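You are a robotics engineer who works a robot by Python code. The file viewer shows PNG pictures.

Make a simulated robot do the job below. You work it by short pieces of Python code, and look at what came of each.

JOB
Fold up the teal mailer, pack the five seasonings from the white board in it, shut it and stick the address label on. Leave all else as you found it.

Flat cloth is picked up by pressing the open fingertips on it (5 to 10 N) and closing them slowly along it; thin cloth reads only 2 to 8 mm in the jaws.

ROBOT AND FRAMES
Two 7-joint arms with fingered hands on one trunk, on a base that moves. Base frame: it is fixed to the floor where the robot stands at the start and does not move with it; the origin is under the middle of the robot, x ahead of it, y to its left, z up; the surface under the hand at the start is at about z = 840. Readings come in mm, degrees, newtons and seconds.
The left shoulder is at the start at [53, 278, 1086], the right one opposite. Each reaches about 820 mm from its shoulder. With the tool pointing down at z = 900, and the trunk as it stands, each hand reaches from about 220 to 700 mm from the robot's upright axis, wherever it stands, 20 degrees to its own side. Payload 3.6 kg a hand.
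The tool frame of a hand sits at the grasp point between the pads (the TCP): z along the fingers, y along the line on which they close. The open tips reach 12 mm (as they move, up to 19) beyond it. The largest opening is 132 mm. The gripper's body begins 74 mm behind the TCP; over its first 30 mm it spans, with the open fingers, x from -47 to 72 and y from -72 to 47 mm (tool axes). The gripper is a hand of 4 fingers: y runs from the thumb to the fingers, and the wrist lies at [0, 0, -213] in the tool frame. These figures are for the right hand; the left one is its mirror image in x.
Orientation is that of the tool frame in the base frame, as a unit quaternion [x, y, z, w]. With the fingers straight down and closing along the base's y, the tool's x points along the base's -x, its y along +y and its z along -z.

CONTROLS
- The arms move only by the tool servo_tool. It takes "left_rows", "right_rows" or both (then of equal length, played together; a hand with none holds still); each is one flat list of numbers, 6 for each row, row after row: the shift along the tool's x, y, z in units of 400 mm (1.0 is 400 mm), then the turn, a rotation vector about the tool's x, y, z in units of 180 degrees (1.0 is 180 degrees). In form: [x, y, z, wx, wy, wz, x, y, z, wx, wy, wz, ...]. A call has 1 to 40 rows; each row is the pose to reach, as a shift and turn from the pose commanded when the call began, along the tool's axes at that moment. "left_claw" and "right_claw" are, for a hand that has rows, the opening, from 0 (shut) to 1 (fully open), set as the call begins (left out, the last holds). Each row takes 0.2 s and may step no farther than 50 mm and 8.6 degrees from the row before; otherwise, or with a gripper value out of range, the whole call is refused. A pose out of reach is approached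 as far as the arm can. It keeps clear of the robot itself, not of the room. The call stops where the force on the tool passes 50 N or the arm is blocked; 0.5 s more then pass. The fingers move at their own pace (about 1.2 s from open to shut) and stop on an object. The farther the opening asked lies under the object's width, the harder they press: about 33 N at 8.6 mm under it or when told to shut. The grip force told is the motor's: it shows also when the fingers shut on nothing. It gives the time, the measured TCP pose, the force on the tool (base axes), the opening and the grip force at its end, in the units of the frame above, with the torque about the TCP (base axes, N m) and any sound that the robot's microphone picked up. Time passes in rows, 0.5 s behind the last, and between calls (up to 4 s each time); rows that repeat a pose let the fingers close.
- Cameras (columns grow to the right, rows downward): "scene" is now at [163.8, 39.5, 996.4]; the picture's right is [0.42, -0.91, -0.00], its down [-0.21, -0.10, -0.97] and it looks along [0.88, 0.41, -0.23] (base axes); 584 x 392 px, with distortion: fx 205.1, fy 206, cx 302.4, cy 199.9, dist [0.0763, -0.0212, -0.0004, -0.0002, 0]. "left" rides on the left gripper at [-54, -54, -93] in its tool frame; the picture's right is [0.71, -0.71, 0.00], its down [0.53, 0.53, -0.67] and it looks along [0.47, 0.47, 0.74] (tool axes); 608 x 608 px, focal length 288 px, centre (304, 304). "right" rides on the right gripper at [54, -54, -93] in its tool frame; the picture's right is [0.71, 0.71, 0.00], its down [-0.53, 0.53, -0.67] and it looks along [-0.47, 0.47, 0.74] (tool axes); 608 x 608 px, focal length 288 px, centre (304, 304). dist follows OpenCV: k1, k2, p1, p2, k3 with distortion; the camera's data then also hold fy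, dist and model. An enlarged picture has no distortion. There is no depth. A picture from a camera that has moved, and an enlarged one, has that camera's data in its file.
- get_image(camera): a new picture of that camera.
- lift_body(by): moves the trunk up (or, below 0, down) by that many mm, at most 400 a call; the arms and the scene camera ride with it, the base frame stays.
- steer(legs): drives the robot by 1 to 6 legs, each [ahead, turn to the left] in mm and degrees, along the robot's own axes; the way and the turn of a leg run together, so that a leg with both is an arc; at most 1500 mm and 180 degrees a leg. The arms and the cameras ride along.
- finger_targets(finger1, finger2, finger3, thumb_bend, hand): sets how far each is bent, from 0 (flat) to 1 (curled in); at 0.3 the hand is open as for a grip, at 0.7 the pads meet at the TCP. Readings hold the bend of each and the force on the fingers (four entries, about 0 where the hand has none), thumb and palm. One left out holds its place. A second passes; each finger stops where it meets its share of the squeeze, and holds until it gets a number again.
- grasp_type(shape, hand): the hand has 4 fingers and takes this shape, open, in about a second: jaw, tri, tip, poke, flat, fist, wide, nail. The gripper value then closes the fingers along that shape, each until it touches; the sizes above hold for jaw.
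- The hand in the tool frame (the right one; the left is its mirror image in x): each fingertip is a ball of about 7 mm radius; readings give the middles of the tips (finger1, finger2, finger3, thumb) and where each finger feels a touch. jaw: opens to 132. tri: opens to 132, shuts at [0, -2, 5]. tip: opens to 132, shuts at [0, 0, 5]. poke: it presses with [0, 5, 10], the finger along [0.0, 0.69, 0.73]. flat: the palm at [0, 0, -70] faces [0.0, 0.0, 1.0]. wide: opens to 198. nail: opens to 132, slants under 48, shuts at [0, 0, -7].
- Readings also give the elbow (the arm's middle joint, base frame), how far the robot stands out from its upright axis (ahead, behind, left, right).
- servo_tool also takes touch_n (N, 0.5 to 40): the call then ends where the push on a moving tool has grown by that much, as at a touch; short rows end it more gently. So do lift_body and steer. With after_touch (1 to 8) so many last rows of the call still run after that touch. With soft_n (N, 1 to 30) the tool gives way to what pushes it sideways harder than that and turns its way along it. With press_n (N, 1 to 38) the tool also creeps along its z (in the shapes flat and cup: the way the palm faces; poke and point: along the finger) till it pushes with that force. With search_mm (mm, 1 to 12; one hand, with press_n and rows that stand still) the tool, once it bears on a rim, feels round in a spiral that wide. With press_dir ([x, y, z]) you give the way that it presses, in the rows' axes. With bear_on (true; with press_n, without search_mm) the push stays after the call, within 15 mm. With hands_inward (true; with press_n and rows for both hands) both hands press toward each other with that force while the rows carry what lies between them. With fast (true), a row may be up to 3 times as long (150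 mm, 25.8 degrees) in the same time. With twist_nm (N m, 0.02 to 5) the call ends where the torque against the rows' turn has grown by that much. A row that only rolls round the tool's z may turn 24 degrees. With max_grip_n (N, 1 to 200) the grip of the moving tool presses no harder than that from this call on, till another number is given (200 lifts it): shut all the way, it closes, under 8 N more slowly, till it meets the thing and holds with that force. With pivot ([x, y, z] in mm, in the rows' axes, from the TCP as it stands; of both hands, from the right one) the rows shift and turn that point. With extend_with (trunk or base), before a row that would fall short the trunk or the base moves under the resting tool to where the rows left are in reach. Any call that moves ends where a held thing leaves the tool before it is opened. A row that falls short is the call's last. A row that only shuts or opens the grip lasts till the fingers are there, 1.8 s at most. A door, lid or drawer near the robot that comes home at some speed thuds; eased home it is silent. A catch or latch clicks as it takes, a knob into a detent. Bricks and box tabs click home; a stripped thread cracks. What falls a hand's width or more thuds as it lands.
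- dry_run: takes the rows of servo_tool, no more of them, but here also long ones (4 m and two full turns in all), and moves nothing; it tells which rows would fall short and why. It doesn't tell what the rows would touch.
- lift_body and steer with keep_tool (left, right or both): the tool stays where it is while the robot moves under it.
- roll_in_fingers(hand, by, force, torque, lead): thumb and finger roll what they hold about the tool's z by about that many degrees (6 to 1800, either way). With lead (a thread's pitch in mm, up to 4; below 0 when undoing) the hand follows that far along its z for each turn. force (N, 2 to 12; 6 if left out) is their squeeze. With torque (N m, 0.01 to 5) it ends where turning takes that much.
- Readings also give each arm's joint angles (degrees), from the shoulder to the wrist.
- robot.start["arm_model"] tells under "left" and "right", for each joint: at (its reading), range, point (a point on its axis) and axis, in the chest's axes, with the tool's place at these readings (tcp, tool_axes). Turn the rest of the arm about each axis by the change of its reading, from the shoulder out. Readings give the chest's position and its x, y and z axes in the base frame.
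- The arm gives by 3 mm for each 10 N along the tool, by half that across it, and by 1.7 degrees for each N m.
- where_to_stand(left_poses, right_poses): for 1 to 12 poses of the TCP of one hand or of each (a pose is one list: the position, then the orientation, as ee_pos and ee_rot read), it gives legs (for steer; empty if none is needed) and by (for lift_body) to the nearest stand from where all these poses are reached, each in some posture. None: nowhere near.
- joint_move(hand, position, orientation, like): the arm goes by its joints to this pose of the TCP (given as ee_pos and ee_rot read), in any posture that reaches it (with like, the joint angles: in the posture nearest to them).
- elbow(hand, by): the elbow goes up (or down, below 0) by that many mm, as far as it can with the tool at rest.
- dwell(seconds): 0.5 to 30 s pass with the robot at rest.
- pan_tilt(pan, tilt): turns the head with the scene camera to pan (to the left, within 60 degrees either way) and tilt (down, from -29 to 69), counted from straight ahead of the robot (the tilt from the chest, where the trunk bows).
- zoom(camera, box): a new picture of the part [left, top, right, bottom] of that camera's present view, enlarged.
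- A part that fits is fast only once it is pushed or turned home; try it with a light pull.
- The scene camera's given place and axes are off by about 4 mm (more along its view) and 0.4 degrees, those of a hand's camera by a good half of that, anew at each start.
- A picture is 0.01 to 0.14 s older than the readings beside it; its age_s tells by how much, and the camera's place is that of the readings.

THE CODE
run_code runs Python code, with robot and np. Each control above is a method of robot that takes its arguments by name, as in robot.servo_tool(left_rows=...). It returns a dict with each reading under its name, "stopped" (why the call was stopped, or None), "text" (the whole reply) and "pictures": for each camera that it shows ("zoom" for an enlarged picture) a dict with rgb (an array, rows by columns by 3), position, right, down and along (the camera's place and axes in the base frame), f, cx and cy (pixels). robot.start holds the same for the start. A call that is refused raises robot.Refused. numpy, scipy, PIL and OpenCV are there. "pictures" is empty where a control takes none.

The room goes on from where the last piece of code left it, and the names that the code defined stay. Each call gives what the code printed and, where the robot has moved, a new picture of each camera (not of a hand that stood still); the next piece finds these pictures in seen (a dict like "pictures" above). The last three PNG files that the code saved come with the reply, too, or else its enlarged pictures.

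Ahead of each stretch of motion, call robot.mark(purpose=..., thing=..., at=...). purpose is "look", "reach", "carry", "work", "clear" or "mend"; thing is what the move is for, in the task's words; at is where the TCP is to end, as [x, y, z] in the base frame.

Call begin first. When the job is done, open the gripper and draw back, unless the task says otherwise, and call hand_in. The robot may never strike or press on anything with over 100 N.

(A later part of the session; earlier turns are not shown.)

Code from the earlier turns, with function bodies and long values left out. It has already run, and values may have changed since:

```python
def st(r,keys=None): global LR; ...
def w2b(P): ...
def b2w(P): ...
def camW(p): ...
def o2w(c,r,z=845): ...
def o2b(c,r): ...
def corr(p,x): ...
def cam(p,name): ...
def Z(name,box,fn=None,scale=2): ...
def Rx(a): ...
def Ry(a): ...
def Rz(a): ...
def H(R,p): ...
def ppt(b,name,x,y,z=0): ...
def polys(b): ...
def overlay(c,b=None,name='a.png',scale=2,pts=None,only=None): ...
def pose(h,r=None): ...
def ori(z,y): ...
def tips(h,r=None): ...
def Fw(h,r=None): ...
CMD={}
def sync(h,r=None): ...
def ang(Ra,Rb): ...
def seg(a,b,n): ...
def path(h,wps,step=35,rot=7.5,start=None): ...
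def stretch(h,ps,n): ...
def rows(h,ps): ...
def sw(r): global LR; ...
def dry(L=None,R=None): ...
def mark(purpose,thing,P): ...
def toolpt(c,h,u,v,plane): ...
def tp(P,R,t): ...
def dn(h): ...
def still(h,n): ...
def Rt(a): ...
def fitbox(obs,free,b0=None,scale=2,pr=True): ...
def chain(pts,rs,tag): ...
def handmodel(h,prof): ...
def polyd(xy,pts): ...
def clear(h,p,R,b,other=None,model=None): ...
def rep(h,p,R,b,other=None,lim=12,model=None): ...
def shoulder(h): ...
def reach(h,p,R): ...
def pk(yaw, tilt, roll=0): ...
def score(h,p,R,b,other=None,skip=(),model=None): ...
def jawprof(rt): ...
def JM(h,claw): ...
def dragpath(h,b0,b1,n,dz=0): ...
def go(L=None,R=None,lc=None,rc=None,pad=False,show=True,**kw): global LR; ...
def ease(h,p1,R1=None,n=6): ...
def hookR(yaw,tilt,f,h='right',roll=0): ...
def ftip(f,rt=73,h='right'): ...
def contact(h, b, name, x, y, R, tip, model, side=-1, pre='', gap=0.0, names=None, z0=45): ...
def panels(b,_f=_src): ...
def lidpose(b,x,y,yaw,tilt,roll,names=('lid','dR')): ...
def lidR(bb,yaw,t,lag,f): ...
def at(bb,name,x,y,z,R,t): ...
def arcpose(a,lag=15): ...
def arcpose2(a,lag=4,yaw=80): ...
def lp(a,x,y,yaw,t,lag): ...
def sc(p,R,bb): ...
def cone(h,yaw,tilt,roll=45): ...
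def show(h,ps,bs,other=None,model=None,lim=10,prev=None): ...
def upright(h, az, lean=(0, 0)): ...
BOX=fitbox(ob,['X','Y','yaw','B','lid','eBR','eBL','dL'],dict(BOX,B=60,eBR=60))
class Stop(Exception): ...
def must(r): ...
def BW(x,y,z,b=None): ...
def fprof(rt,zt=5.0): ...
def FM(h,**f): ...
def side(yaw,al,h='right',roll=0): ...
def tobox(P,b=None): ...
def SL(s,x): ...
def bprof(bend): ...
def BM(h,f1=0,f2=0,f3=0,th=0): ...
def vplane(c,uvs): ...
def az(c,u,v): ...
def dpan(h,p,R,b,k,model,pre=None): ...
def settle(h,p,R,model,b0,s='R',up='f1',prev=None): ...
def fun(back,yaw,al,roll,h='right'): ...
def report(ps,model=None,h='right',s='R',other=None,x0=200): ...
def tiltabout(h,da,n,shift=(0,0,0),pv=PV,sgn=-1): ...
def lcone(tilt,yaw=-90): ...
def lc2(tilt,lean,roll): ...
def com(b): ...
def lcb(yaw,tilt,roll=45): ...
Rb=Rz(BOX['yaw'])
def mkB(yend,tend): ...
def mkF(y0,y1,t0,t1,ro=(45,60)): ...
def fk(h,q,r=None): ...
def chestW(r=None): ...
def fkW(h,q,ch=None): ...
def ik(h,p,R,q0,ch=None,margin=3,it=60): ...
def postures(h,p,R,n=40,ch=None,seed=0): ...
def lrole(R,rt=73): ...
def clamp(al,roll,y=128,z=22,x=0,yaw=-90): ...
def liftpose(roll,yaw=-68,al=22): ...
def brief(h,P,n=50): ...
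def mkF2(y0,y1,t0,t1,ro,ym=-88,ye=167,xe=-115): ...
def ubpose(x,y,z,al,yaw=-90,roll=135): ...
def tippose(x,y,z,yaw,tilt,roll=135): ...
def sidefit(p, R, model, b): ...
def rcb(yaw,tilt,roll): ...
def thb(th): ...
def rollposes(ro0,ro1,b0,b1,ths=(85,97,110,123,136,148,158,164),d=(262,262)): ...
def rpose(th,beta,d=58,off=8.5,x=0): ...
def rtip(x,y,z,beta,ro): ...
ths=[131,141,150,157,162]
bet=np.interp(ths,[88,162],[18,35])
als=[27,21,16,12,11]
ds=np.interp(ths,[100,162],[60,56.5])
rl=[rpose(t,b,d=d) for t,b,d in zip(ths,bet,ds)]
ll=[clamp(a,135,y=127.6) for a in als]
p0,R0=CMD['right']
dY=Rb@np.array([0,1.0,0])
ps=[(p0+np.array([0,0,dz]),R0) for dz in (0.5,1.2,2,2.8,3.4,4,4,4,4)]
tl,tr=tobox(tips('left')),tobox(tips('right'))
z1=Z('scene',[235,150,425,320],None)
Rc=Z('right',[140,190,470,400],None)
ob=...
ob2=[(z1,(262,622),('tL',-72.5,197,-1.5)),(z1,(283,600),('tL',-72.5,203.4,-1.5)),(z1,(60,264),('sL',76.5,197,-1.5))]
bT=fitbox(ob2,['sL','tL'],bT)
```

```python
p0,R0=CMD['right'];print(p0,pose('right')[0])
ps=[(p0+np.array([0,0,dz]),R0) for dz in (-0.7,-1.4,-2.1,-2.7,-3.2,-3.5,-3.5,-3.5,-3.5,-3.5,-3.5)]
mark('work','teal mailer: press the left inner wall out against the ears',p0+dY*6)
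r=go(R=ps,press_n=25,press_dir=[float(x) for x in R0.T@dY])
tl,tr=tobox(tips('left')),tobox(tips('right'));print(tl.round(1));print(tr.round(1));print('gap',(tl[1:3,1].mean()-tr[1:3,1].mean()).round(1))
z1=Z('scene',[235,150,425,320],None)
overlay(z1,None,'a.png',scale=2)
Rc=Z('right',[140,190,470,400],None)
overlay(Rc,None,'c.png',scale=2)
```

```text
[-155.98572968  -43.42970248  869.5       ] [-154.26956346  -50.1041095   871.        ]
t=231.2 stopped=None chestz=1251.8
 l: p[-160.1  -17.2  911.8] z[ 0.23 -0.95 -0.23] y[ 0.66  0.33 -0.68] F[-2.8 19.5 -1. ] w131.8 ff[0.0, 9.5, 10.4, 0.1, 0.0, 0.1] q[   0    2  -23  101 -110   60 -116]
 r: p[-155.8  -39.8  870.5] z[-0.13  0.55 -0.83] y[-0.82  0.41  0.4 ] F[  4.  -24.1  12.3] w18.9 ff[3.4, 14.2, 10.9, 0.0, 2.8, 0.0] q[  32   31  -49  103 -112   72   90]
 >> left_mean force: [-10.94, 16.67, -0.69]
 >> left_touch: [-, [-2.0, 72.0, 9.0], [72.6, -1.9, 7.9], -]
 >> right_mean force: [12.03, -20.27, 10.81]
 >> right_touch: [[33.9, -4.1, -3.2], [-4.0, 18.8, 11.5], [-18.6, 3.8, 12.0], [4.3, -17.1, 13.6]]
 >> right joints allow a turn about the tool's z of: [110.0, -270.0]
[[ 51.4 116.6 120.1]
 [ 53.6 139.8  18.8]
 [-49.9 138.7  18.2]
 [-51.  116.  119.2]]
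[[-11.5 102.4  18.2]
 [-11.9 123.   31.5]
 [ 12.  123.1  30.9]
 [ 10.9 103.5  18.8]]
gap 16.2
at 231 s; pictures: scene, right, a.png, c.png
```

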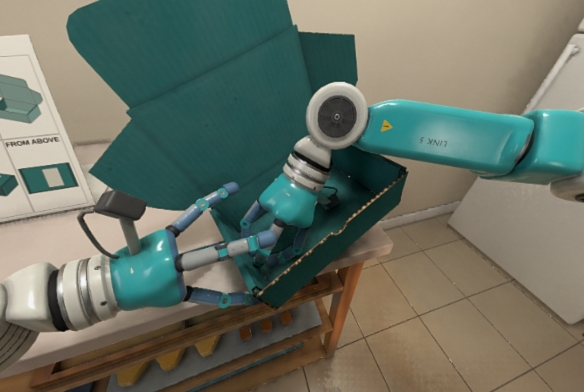

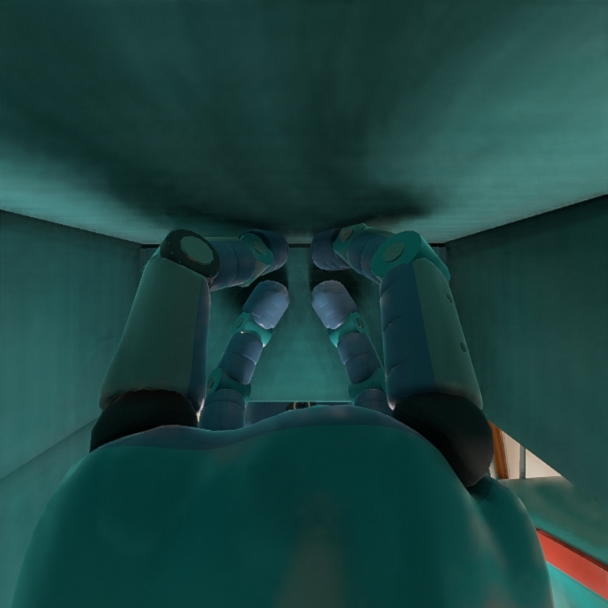

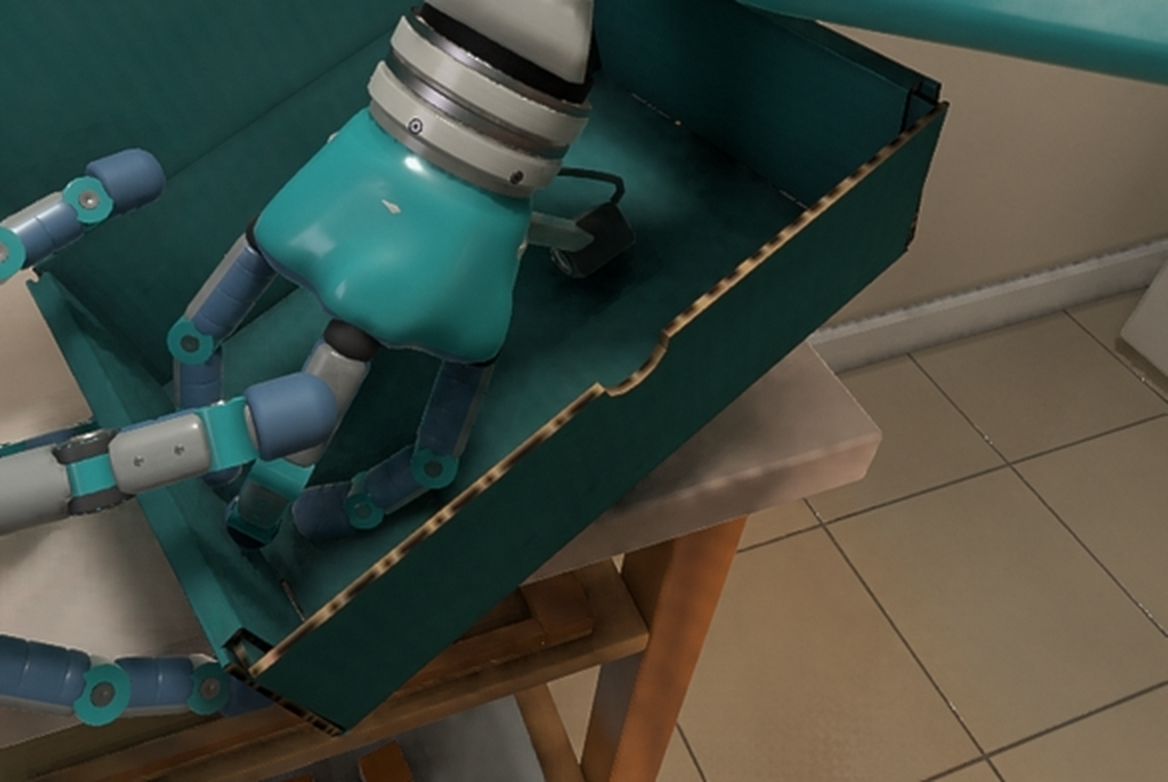

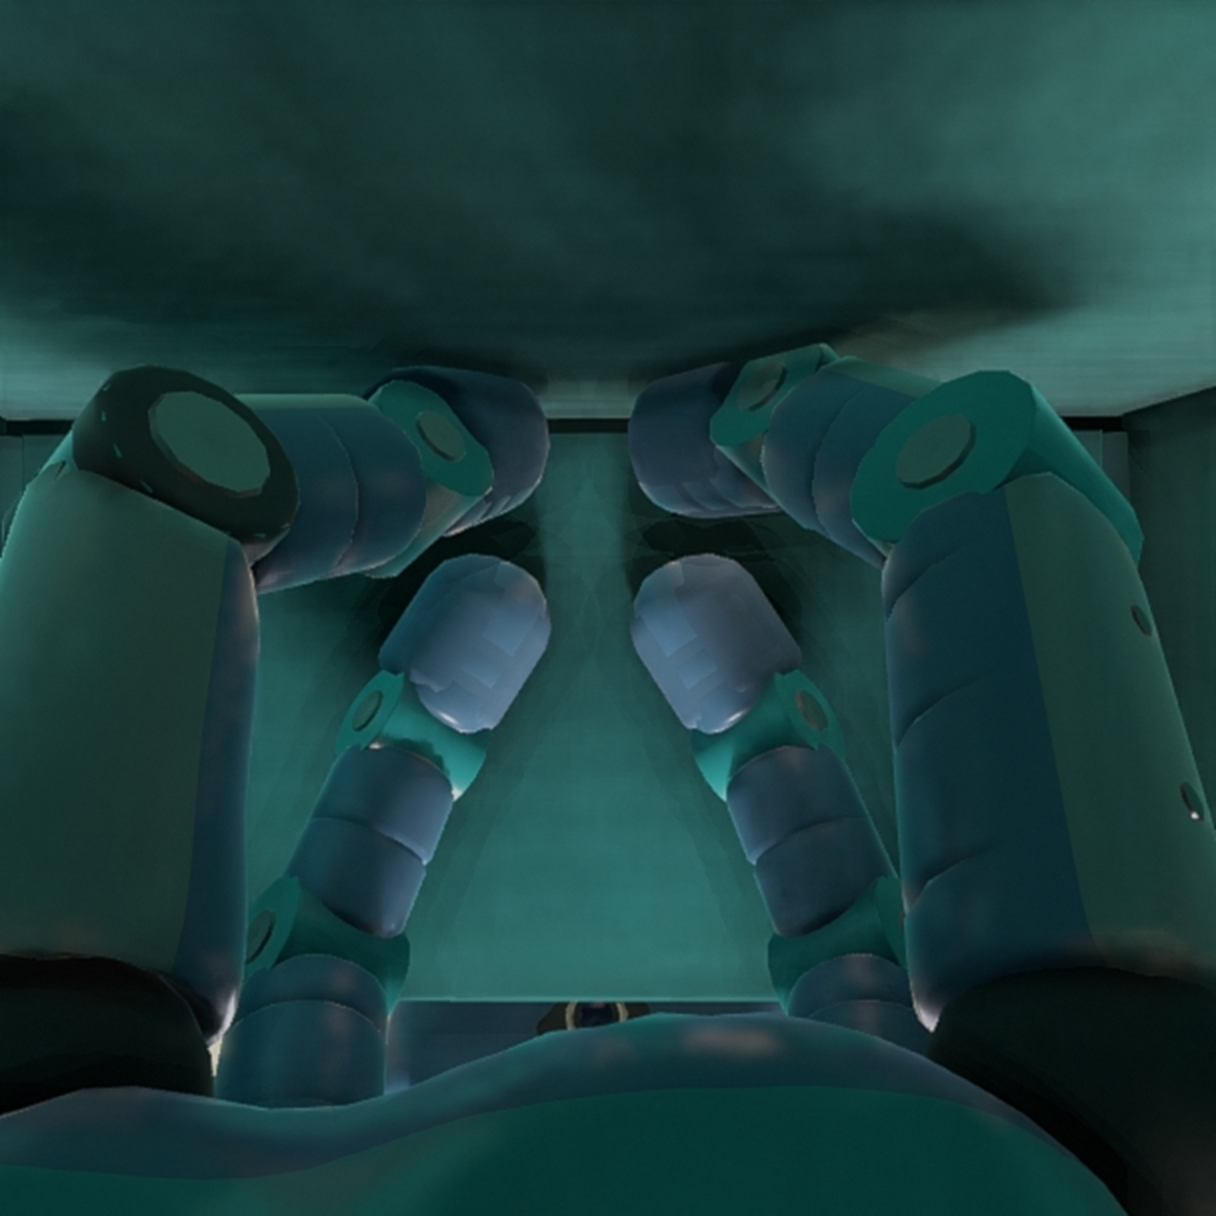

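```python
p0,R0=CMD['right'];pl,Rl=CMD['left']
print(tobox(p0),tobox(pose('right')[0]),tobox(pl),tobox(pose('left')[0]))
n=9;ts=np.arange(1,n+1)/n
psR=[(p0-dY*20*t+np.array([0,0,0.0*t]),R0) for t in ts];psL=[(pl+np.array([0,0,6*min(1,t*1.2)]),Rl) for t in ts]
mark('mend','teal mailer: lay the tilted box back on the table',psR[-1][0])
r=go(R=psR+[psR[-1]],L=psL+[psL[-1]])
tl,tr=tobox(tips('left')),tobox(tips('right'));print(tl.round(1));print(tr.round(1));print('gap',(tl[1:3,1:].mean(0)-tr[1:3,1:].mean(0)).round(1))
z1=Z('scene',[235,150,425,320],None)
overlay(z1,thb(180),'a.png',scale=2)
Rc=Z('right',[140,190,470,400],None)
overlay(Rc,None,'c.png',scale=2)
```

```text
[ -0.82227372 120.65812899  24.5       ] [  0.15461064 109.68766069  29.        ] [  0.26814218 124.63681152  73.2       ] [  1.04611195 132.65209461  70.3       ]
t=233.7 stopped=None chestz=1253.3
 l: p[-160.   -20.8  917.1] z[ 0.22 -0.95 -0.22] y[ 0.66  0.31 -0.69] F[-2.3 10.1 -3.4] w131.7 ff[0.0, 5.0, 4.8, 0.1, 0.0, 0.1] q[   0    2  -23  101 -109   60 -115]
 r: p[-152.4  -52.2  865.9] z[-0.13  0.56 -0.82] y[-0.82  0.4   0.4 ] F[ 1.5 -9.3  3.1] w19.9 ff[0.0, 5.0, 4.6, 0.0, 0.1, 0.0] q[  31   32  -48  102 -110   72   88]
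 >> left_touch: [-, [-1.6, 69.7, 11.0], [70.7, -1.6, 10.2], -]
 >> right_touch: [-, [-4.3, 23.9, 10.1], [-36.7, 4.6, -2.4], -]
 >> left joints allow a turn about the tool's z of: [60.0, -80.0]
 >> right joints allow a turn about the tool's z of: [110.0, -260.0]
[[ 50.9 113.9 125.5]
 [ 50.2 134.4  26.2]
 [-50.2 133.6  25.4]
 [-51.5 113.4 124.9]]
[[-11.   90.1  12.6]
 [-12.7 111.1  26.8]
 [ 13.8 111.1  26.8]
 [ 13.1  90.3  12.9]]
gap [22.9 -1. ]
at 234 s; pictures: scene, right, left, a.png, c.png
```

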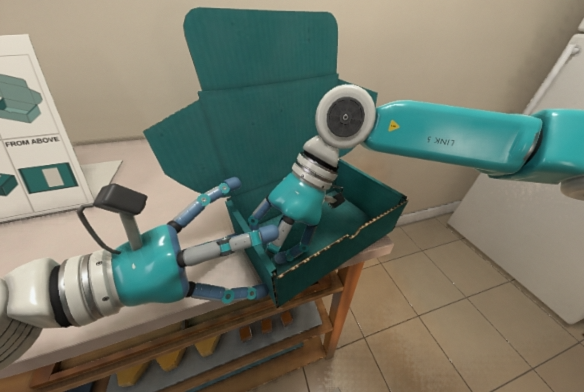

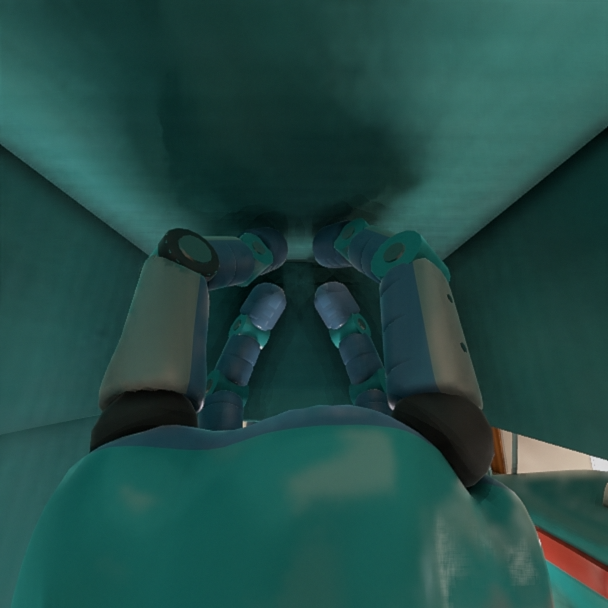

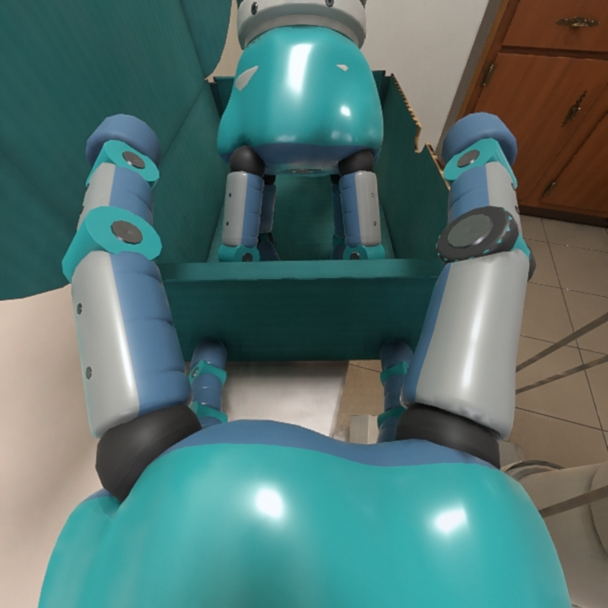

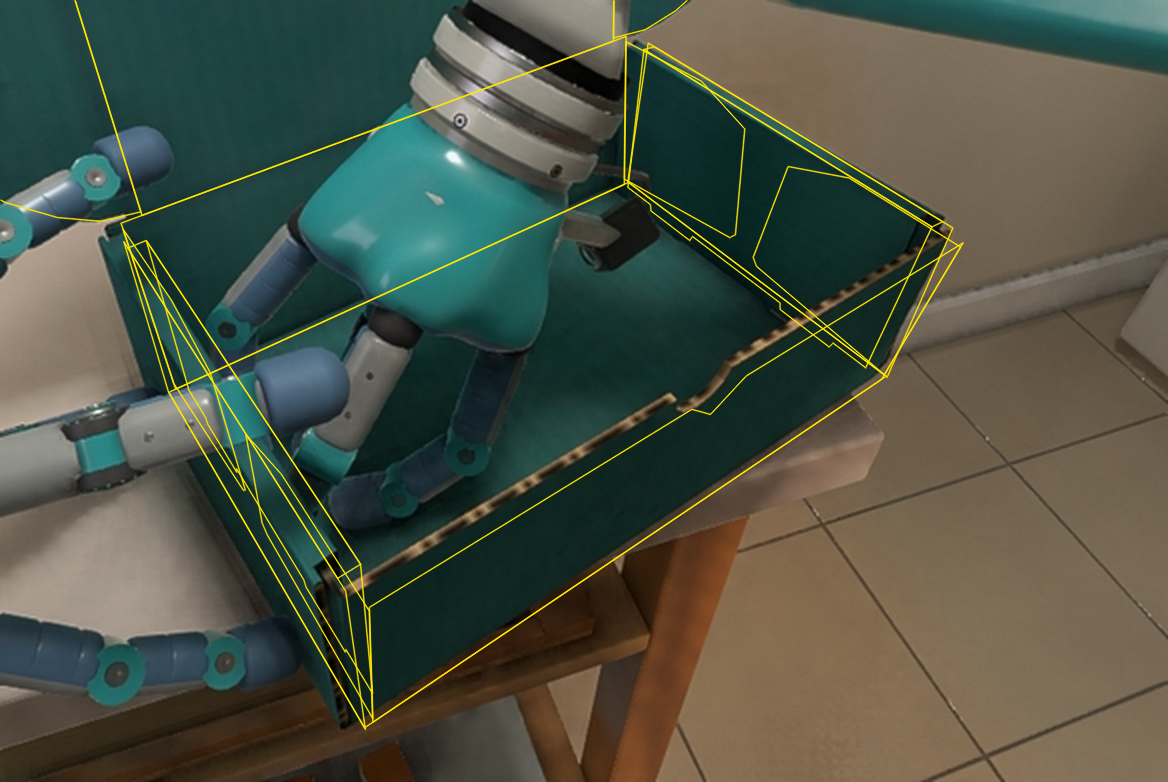

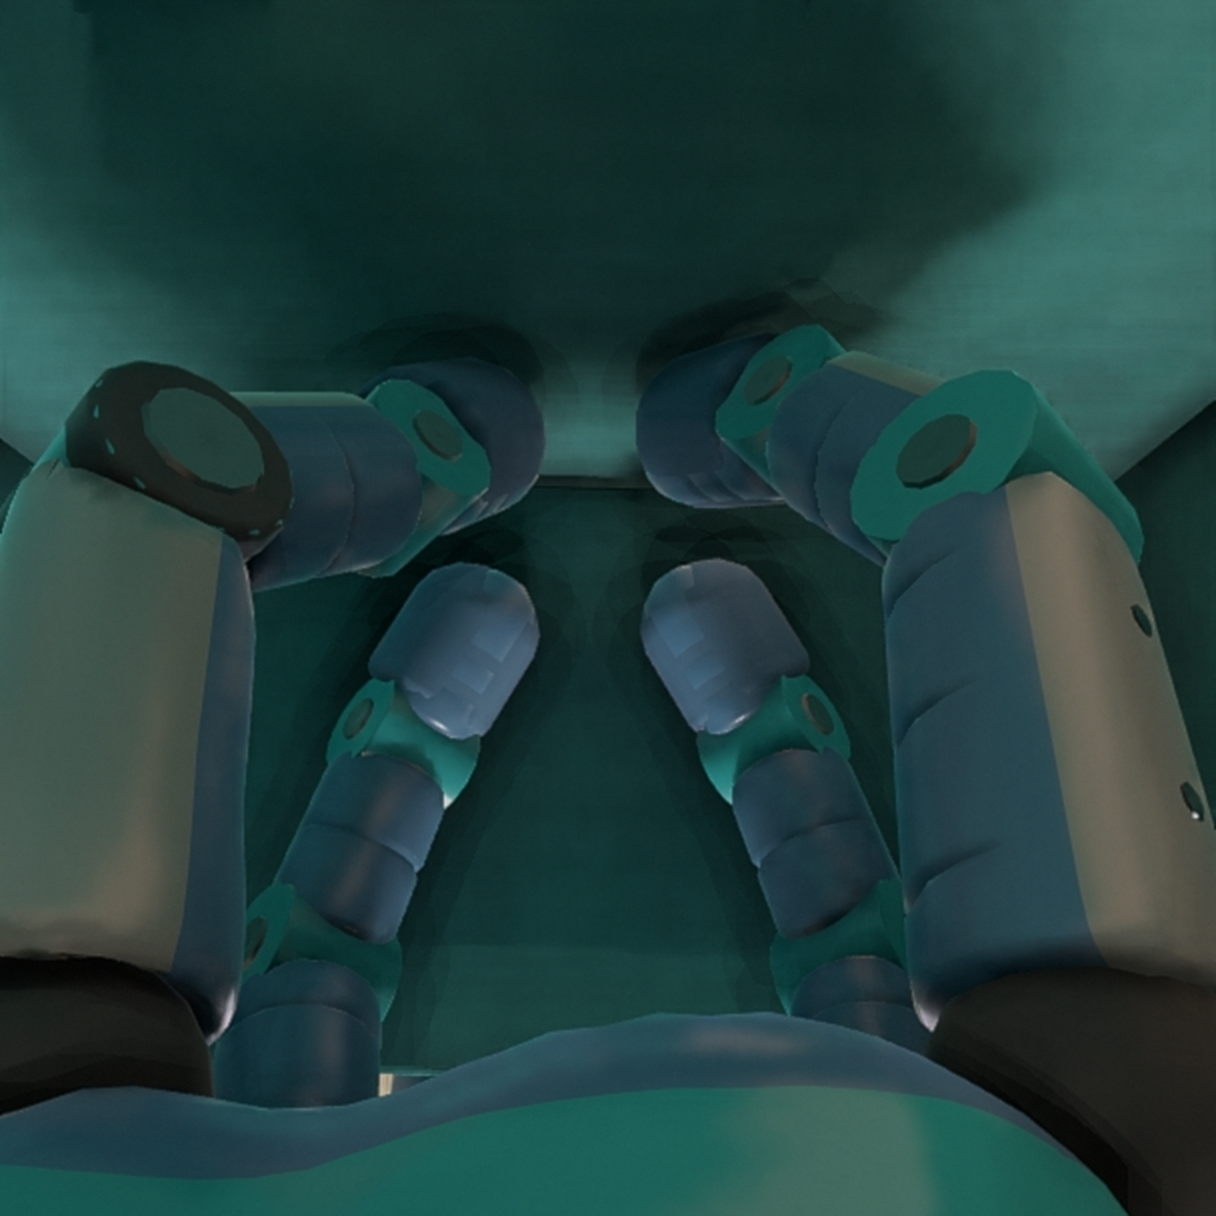

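```python
ob=[(z1,(950,224),('F',-153,-116.5,0)),(z1,(345,591),('F',-153,116.5,0)),(z1,(345,728),('base',-76,119.3,-1.5)),(z1,(878,364),('base',-76,-119.3,-1.5)),(z1,(106,223),('B',153.5,116.5,0)),(z1,(672,397),('F',-153,11,0)),(z1,(733,358),('F',-153,-11,0))]
bT=fitbox(ob,['X','Y','yaw','F'],thb(180))
z2=Z('scene',[255,255,305,315],None)
overlay(z2,None,'a.png',scale=2)
Lc=cam(robot.get_image(camera='left')['pictures']['left'],'left')
overlay(Lc,bT,'b.png',scale=2)
print(tobox(tips('left'),bT).round(1));print(tobox(tips('right'),bT).round(1))
```

```text
{'X': -127.7, 'Y': -143.7, 'yaw': 13.3, 'F': 86.8} res [-9.  9.  6.  0.  9. -5. -6.  9.  4. -3. -0. -0. -7.  6.]
[[ 47.3 111.5 125.5]
 [ 46.7 132.   26.2]
 [-53.7 131.8  25.4]
 [-55.1 111.6 124.9]]
[[-14.7  88.   12.6]
 [-16.4 109.1  26.8]
 [ 10.2 108.9  26.8]
 [  9.4  88.1  12.9]]
at 234 s; pictures: a.png, b.png
```

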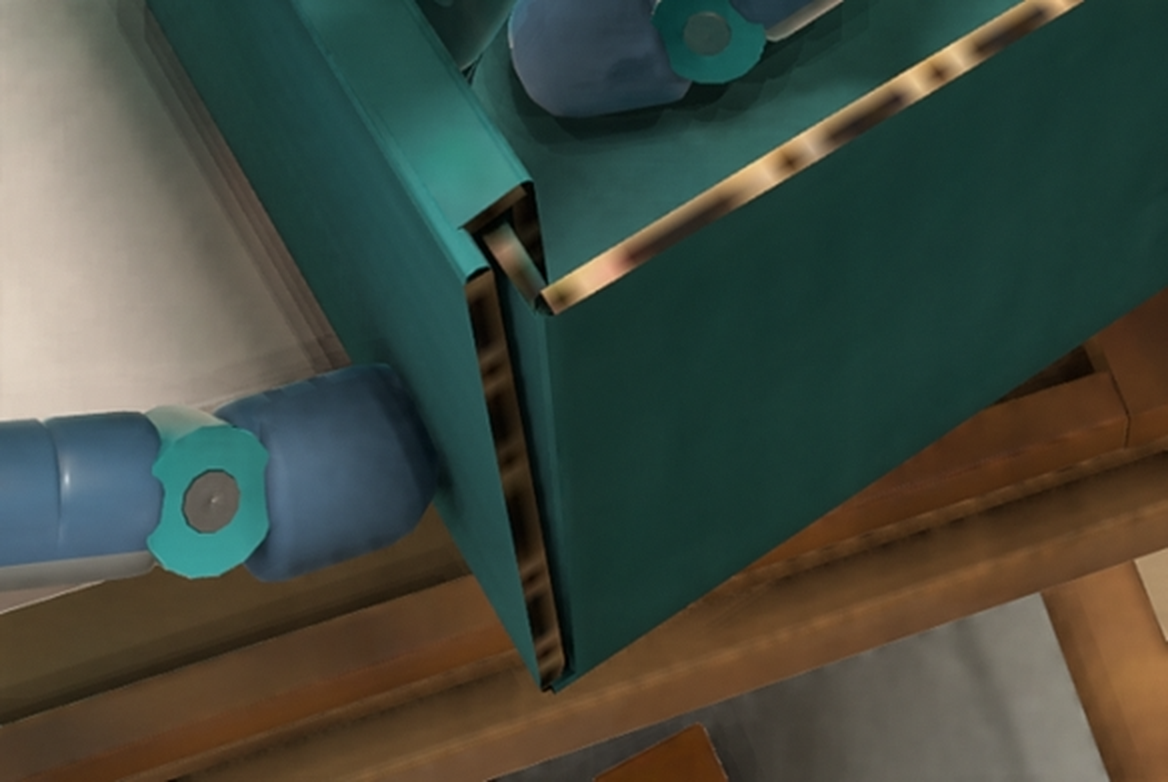

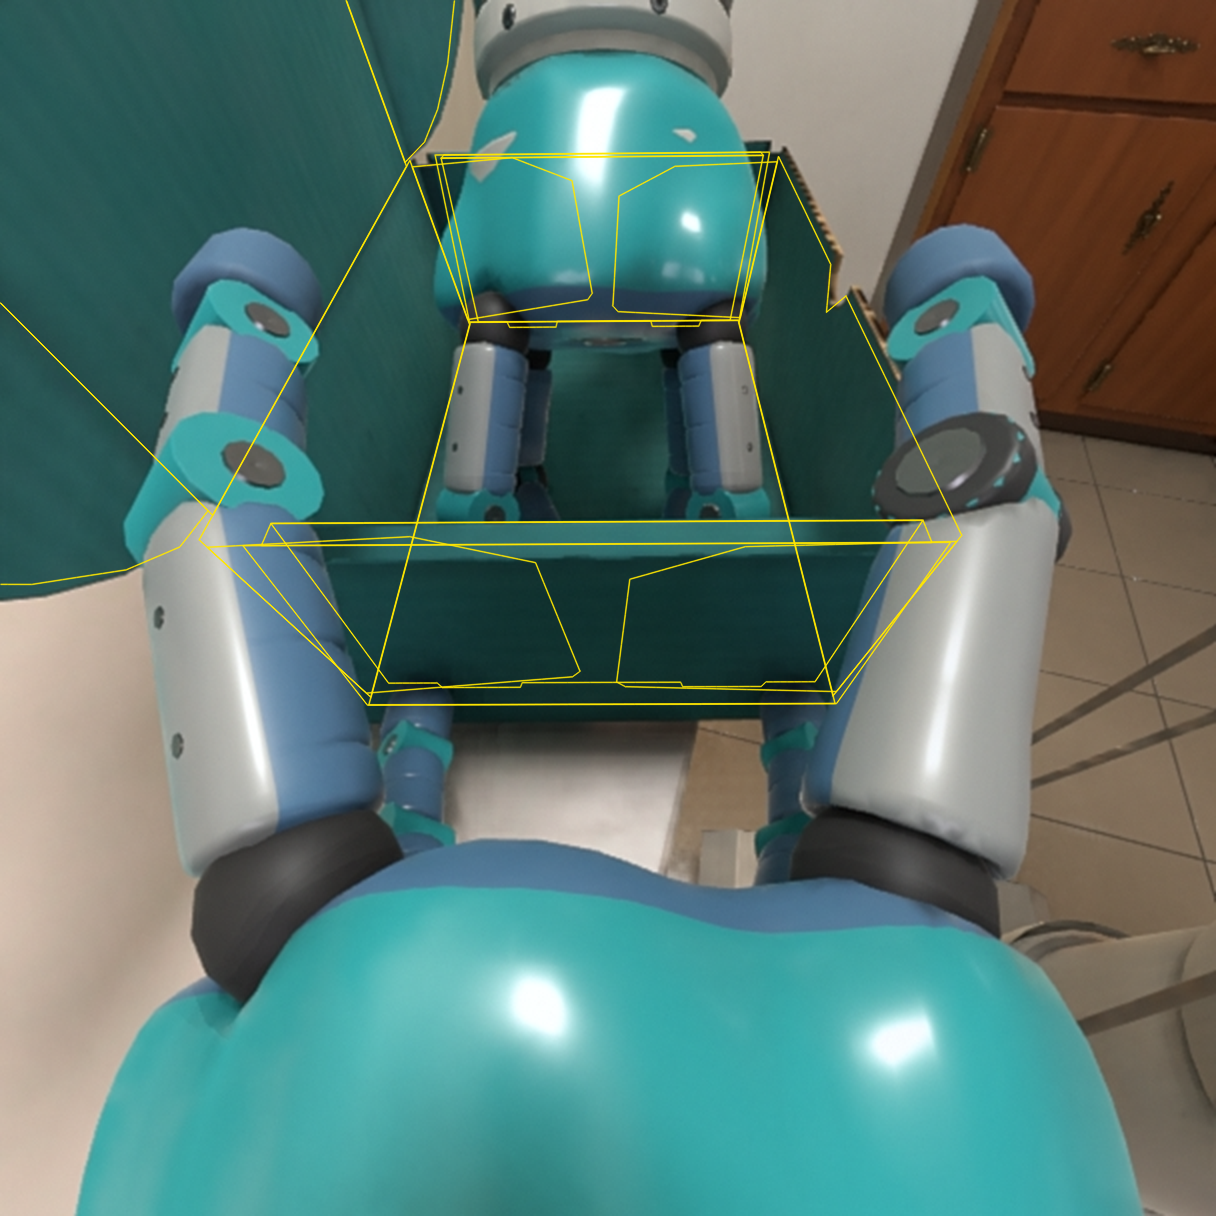

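```python
ob=[(z1,(950,224),('F',-153,-116.5,0)),(z2,(548,300),('F',-153,116.5,0)),(z2,(548,690),('base',-76,119.3,-1.5)),(z1,(878,364),('base',-76,-119.3,-1.5)),(z1,(106,223),('B',153.5,116.5,0)),(z1,(672,397),('F',-153,11,0)),(z1,(733,358),('F',-153,-11,0)),(Lc,(785,149),('F',-153,-116.5,0)),(Lc,(857,288),('F',-153,11,0))]
bT=fitbox(ob,['X','Y','yaw','F','roll','pitch','dz'],thb(180))
ob2=[(z2,(462,229),('tL',-72.5,197,-1.5)),(z2,(528,180),('tL',-72.5,203.4,-1.5)),(z2,(466,277),('sL',-76.5,197,-1.5))]
bT=fitbox(ob2,['sL','tL'],bT);bT['iL']=180-bT['tL']
overlay(z2,bT,'a.png',scale=2);overlay(z1,bT,'c.png',scale=2)
overlay(Lc,bT,'b.png',scale=2)
print(tobox(tips('left'),bT).round(1));print(tobox(tips('right'),bT).round(1))
```

```text
{'X': -130.5, 'Y': -140.6, 'yaw': 13.3, 'F': 84.2, 'roll': 0.3, 'pitch': 2.3, 'dz': 2.2} res [-4.  6. -2.  0.  7. -4. -4.  8. -5.  1. -0. -2. -6.  4.  2. -3.  5. -4.]
{'sL': 90.0, 'tL': 114.7} res [-10. -33. -11.  -1. -12. -23.]
[[ 44.3 108.5 124.6]
 [ 47.7 128.5  25.3]
 [-52.5 128.2  20.5]
 [-58.  108.6 120. ]]
[[-13.1  84.4   9.4]
 [-15.3 105.6  23.5]
 [ 11.2 105.4  24.6]
 [ 11.   84.5  10.7]]
at 234 s; pictures: a.png, c.png, b.png
```

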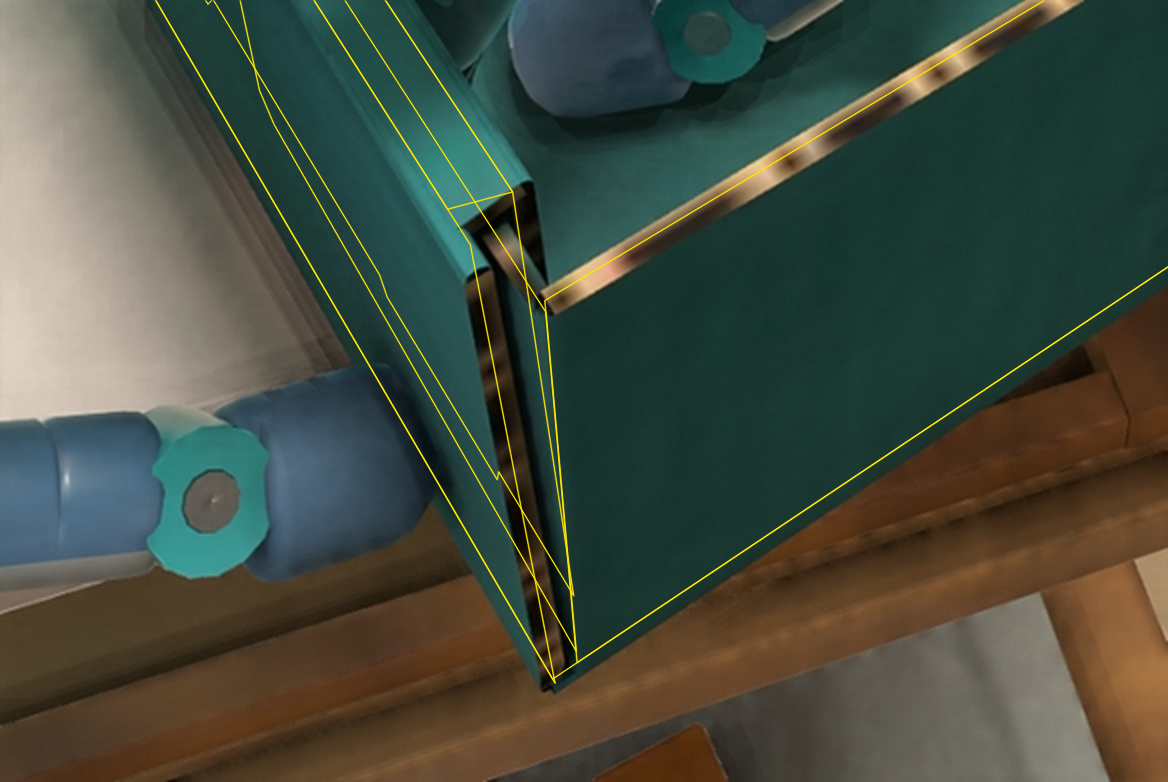

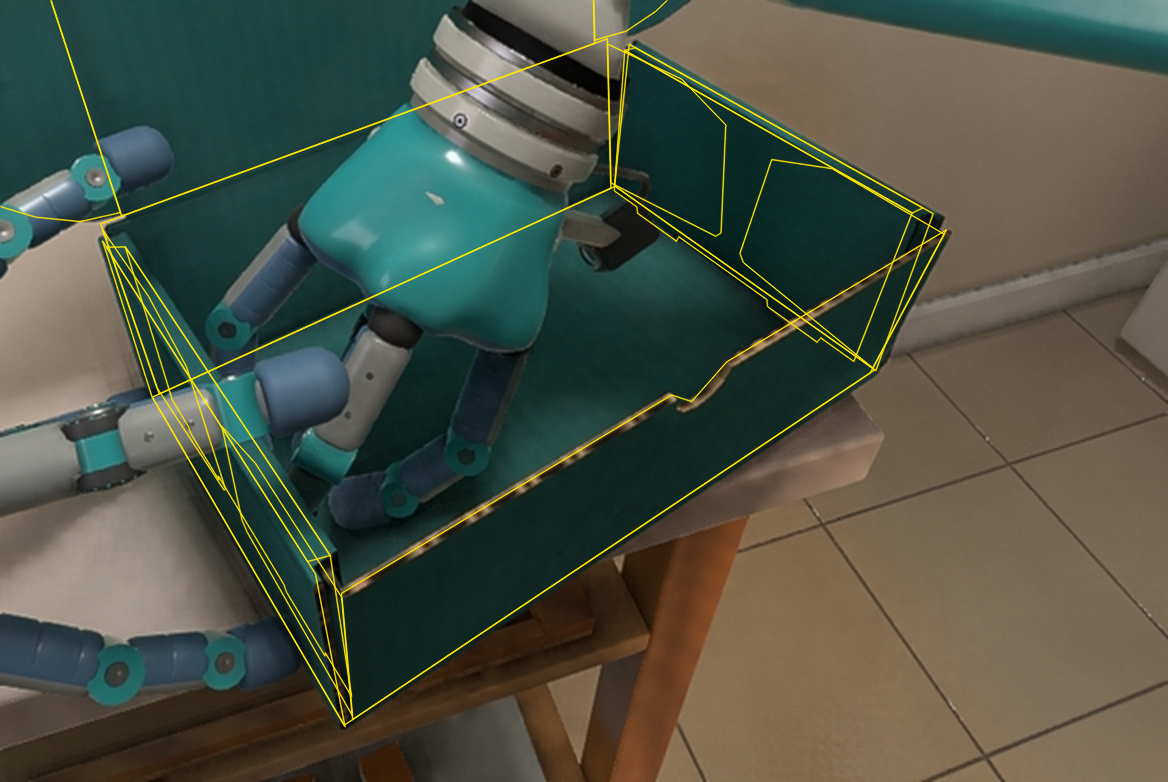

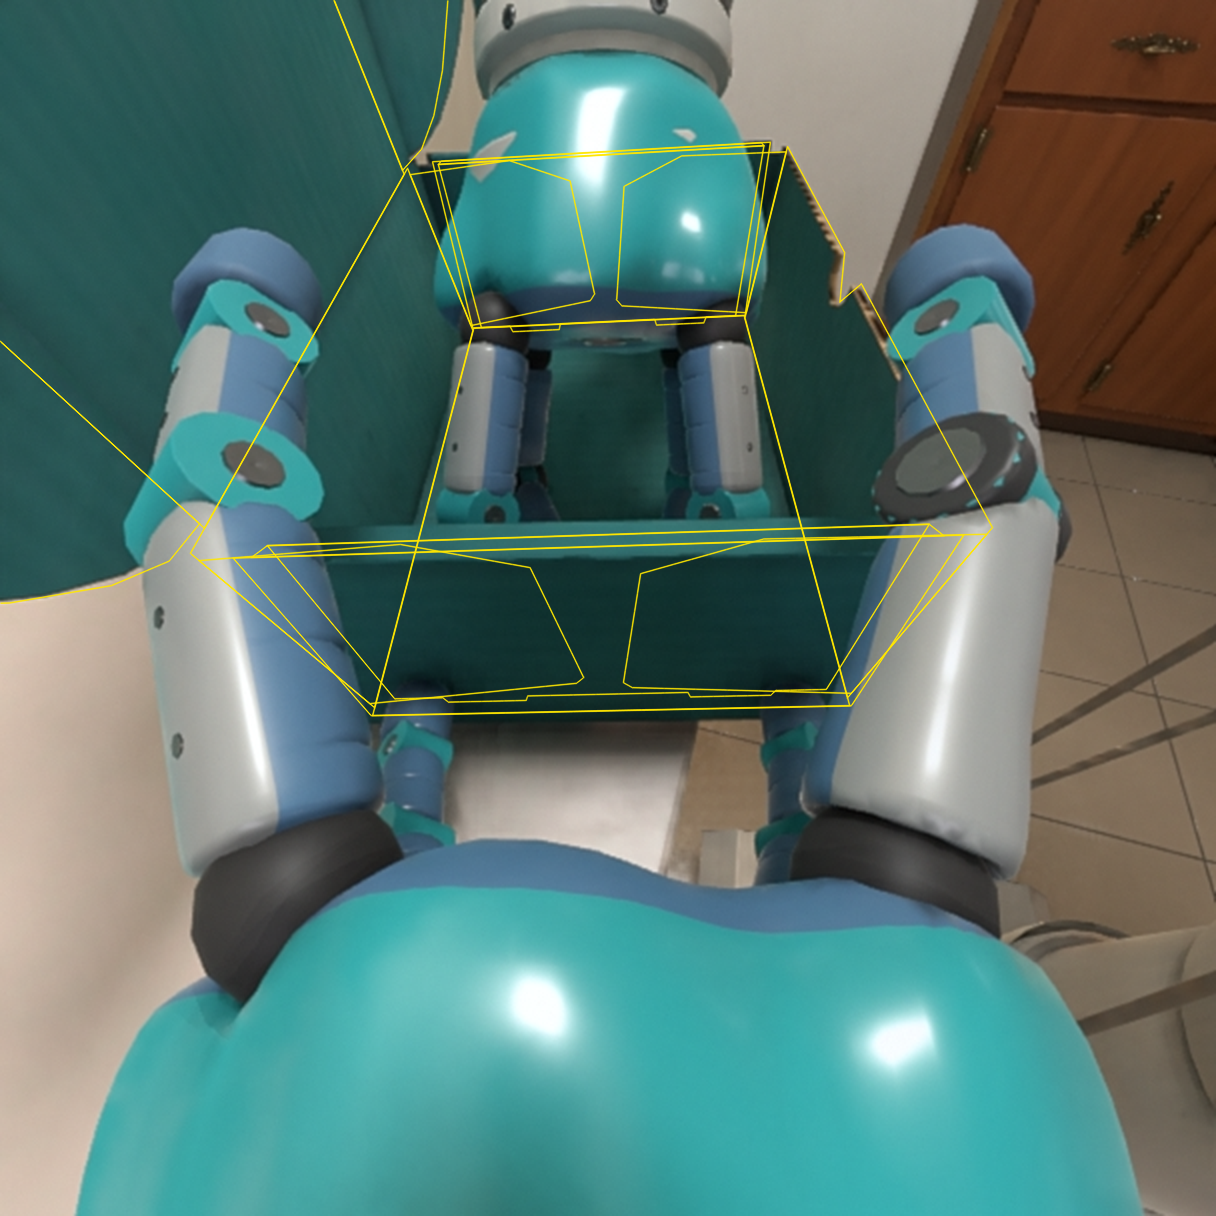

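```python
BOX.update(X=-130.5,Y=-140.6,yaw=13.3,F=84.5,sL=90,tL=88,iL=92,eBL=90,eFL=90);Rb=Rz(BOX['yaw']);dY=Rb@np.array([0,1.0,0])
mark('work','teal mailer: press the top of the left wall down',pose('left')[0])
r=robot.finger_targets(finger1=0.69,thumb_bend=0.69,hand='left');sw(r)
print(r['left_bend']);print(tobox(tips('left')).round(1));print(tobox(tips('right')).round(1))
```

```text
t=235.0 stopped=None chestz=1253.3
 l: p[-160.5  -23.5  920.4] z[ 0.22 -0.95 -0.21] y[ 0.66  0.31 -0.69] F[-3.2  6.2  0. ] w7.4 ff[0.1, 6.1, 5.9, 0.1, 8.3, 0.1] q[   0    2  -23  101 -109   60 -115]
 r: p[-152.6  -50.6  865.4] z[-0.13  0.56 -0.82] y[-0.82  0.41  0.41] F[ 2.3 -5.2  1.1] w19.6 ff[0.6, 3.3, 2.3, 0.0, 1.2, 0.0] q[  31   32  -48  102 -111   72   88]
 >> left_mean force: [-5.29, 6.82, 0.0]
 >> left_touch: [-, [-1.1, 70.4, 10.4], [69.3, -0.8, 9.6], [3.2, -8.7, 2.0]]
 >> right_mean force: [4.7, -6.83, 2.07]
 >> right_touch: [[22.5, -4.2, 9.9], [-2.7, 21.5, 9.4], [-21.3, 3.3, 9.2], [4.4, -16.7, 13.0]]
[0.61, 0.31, 0.31, 0.69]
[[ 11.5 109.8  91.4]
 [ 48.5 126.7  27.9]
 [-52.7 125.6  28.7]
 [ -9.8 113.1  85.1]]
[[-12.9  86.2  13.8]
 [-11.8 105.   26.2]
 [ 11.3 104.4  26.1]
 [ 10.3  85.7  13.2]]
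at 235 s; pictures: scene, left
```

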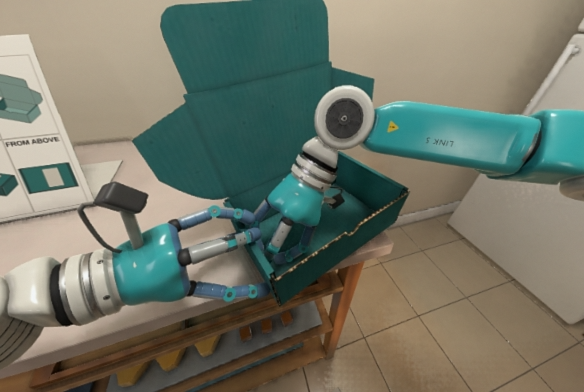

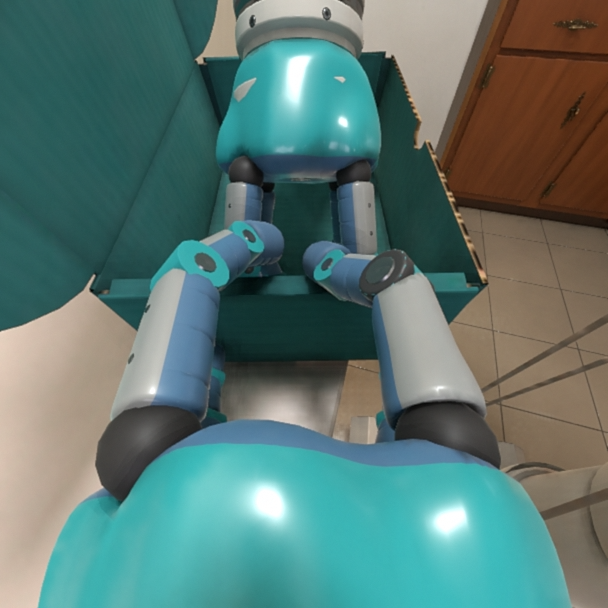

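```python
p0,R0=CMD['right']
ps=[(p0+np.array([0,0,dz])-dY*dy,R0) for dz,dy in((-1.5,0.5),(-3,1),(-4,1.5),(-4,2),(-4,2),(-4,2))]
mark('work','teal mailer: hold the floor down beside the left wall',p0+np.array([0,0,-6]))
r=go(R=ps,press_n=15,press_dir=dn('right'),bear_on=True)
print(r['left_bend']);print(tobox(tips('left')).round(1));print(tobox(tips('right')).round(1))
z1=Z('scene',[235,150,425,320],None)
overlay(z1,BOX,'a.png',scale=2)
Lc=cam(robot.get_image(camera='left')['pictures']['left'],'left')
overlay(Lc,BOX,'b.png',scale=2)
```

```text
t=236.7 stopped=None chestz=1253.4
 l: p[-159.9  -24.   920.5] z[ 0.22 -0.95 -0.22] y[ 0.66  0.31 -0.68] F[-0.7  4.7 -0.5] w0.3 ff[3.3, 4.9, 6.6, 0.0, 4.3, 0.0] q[   1    2  -23  101 -110   60 -115]
 r: p[-150.7  -51.2  860.3] z[-0.13  0.56 -0.82] y[-0.82  0.4   0.41] F[ 0.9 -7.  15.2] w19.9 ff[4.3, 7.9, 3.5, 0.0, 7.6, 0.1] q[  31   32  -48  101 -110   71   86]
 >> left_mean force: [-2.17, 4.43, 0.71]
 >> left_touch: [[-7.7, 3.0, 4.0], [-1.3, 70.6, 10.5], [70.6, -1.1, 9.6], [3.1, -6.8, 3.4]]
 >> right_mean force: [2.79, -4.89, 14.96]
 >> right_still pressing with: 15
 >> right_touch: [[19.0, -4.3, 7.6], [-3.3, 33.3, -3.6], [-34.0, 4.3, -2.7], [4.2, -13.9, 10.8]]
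 >> right joints allow a turn about the tool's z of: [110.0, -260.0]
 >> heard: click, click
[0.68, 0.31, 0.3, 0.69]
[[  4.3 113.1  84.3]
 [ 49.8 126.2  29.5]
 [-51.4 125.7  27.9]
 [ -9.4 112.4  85.2]]
[[ -8.6  86.3   9.7]
 [-10.2 103.9  21.1]
 [ 12.9 103.5  21.2]
 [ 10.3  85.4   9.6]]
at 237 s; pictures: scene, right, left, a.png, b.png
```

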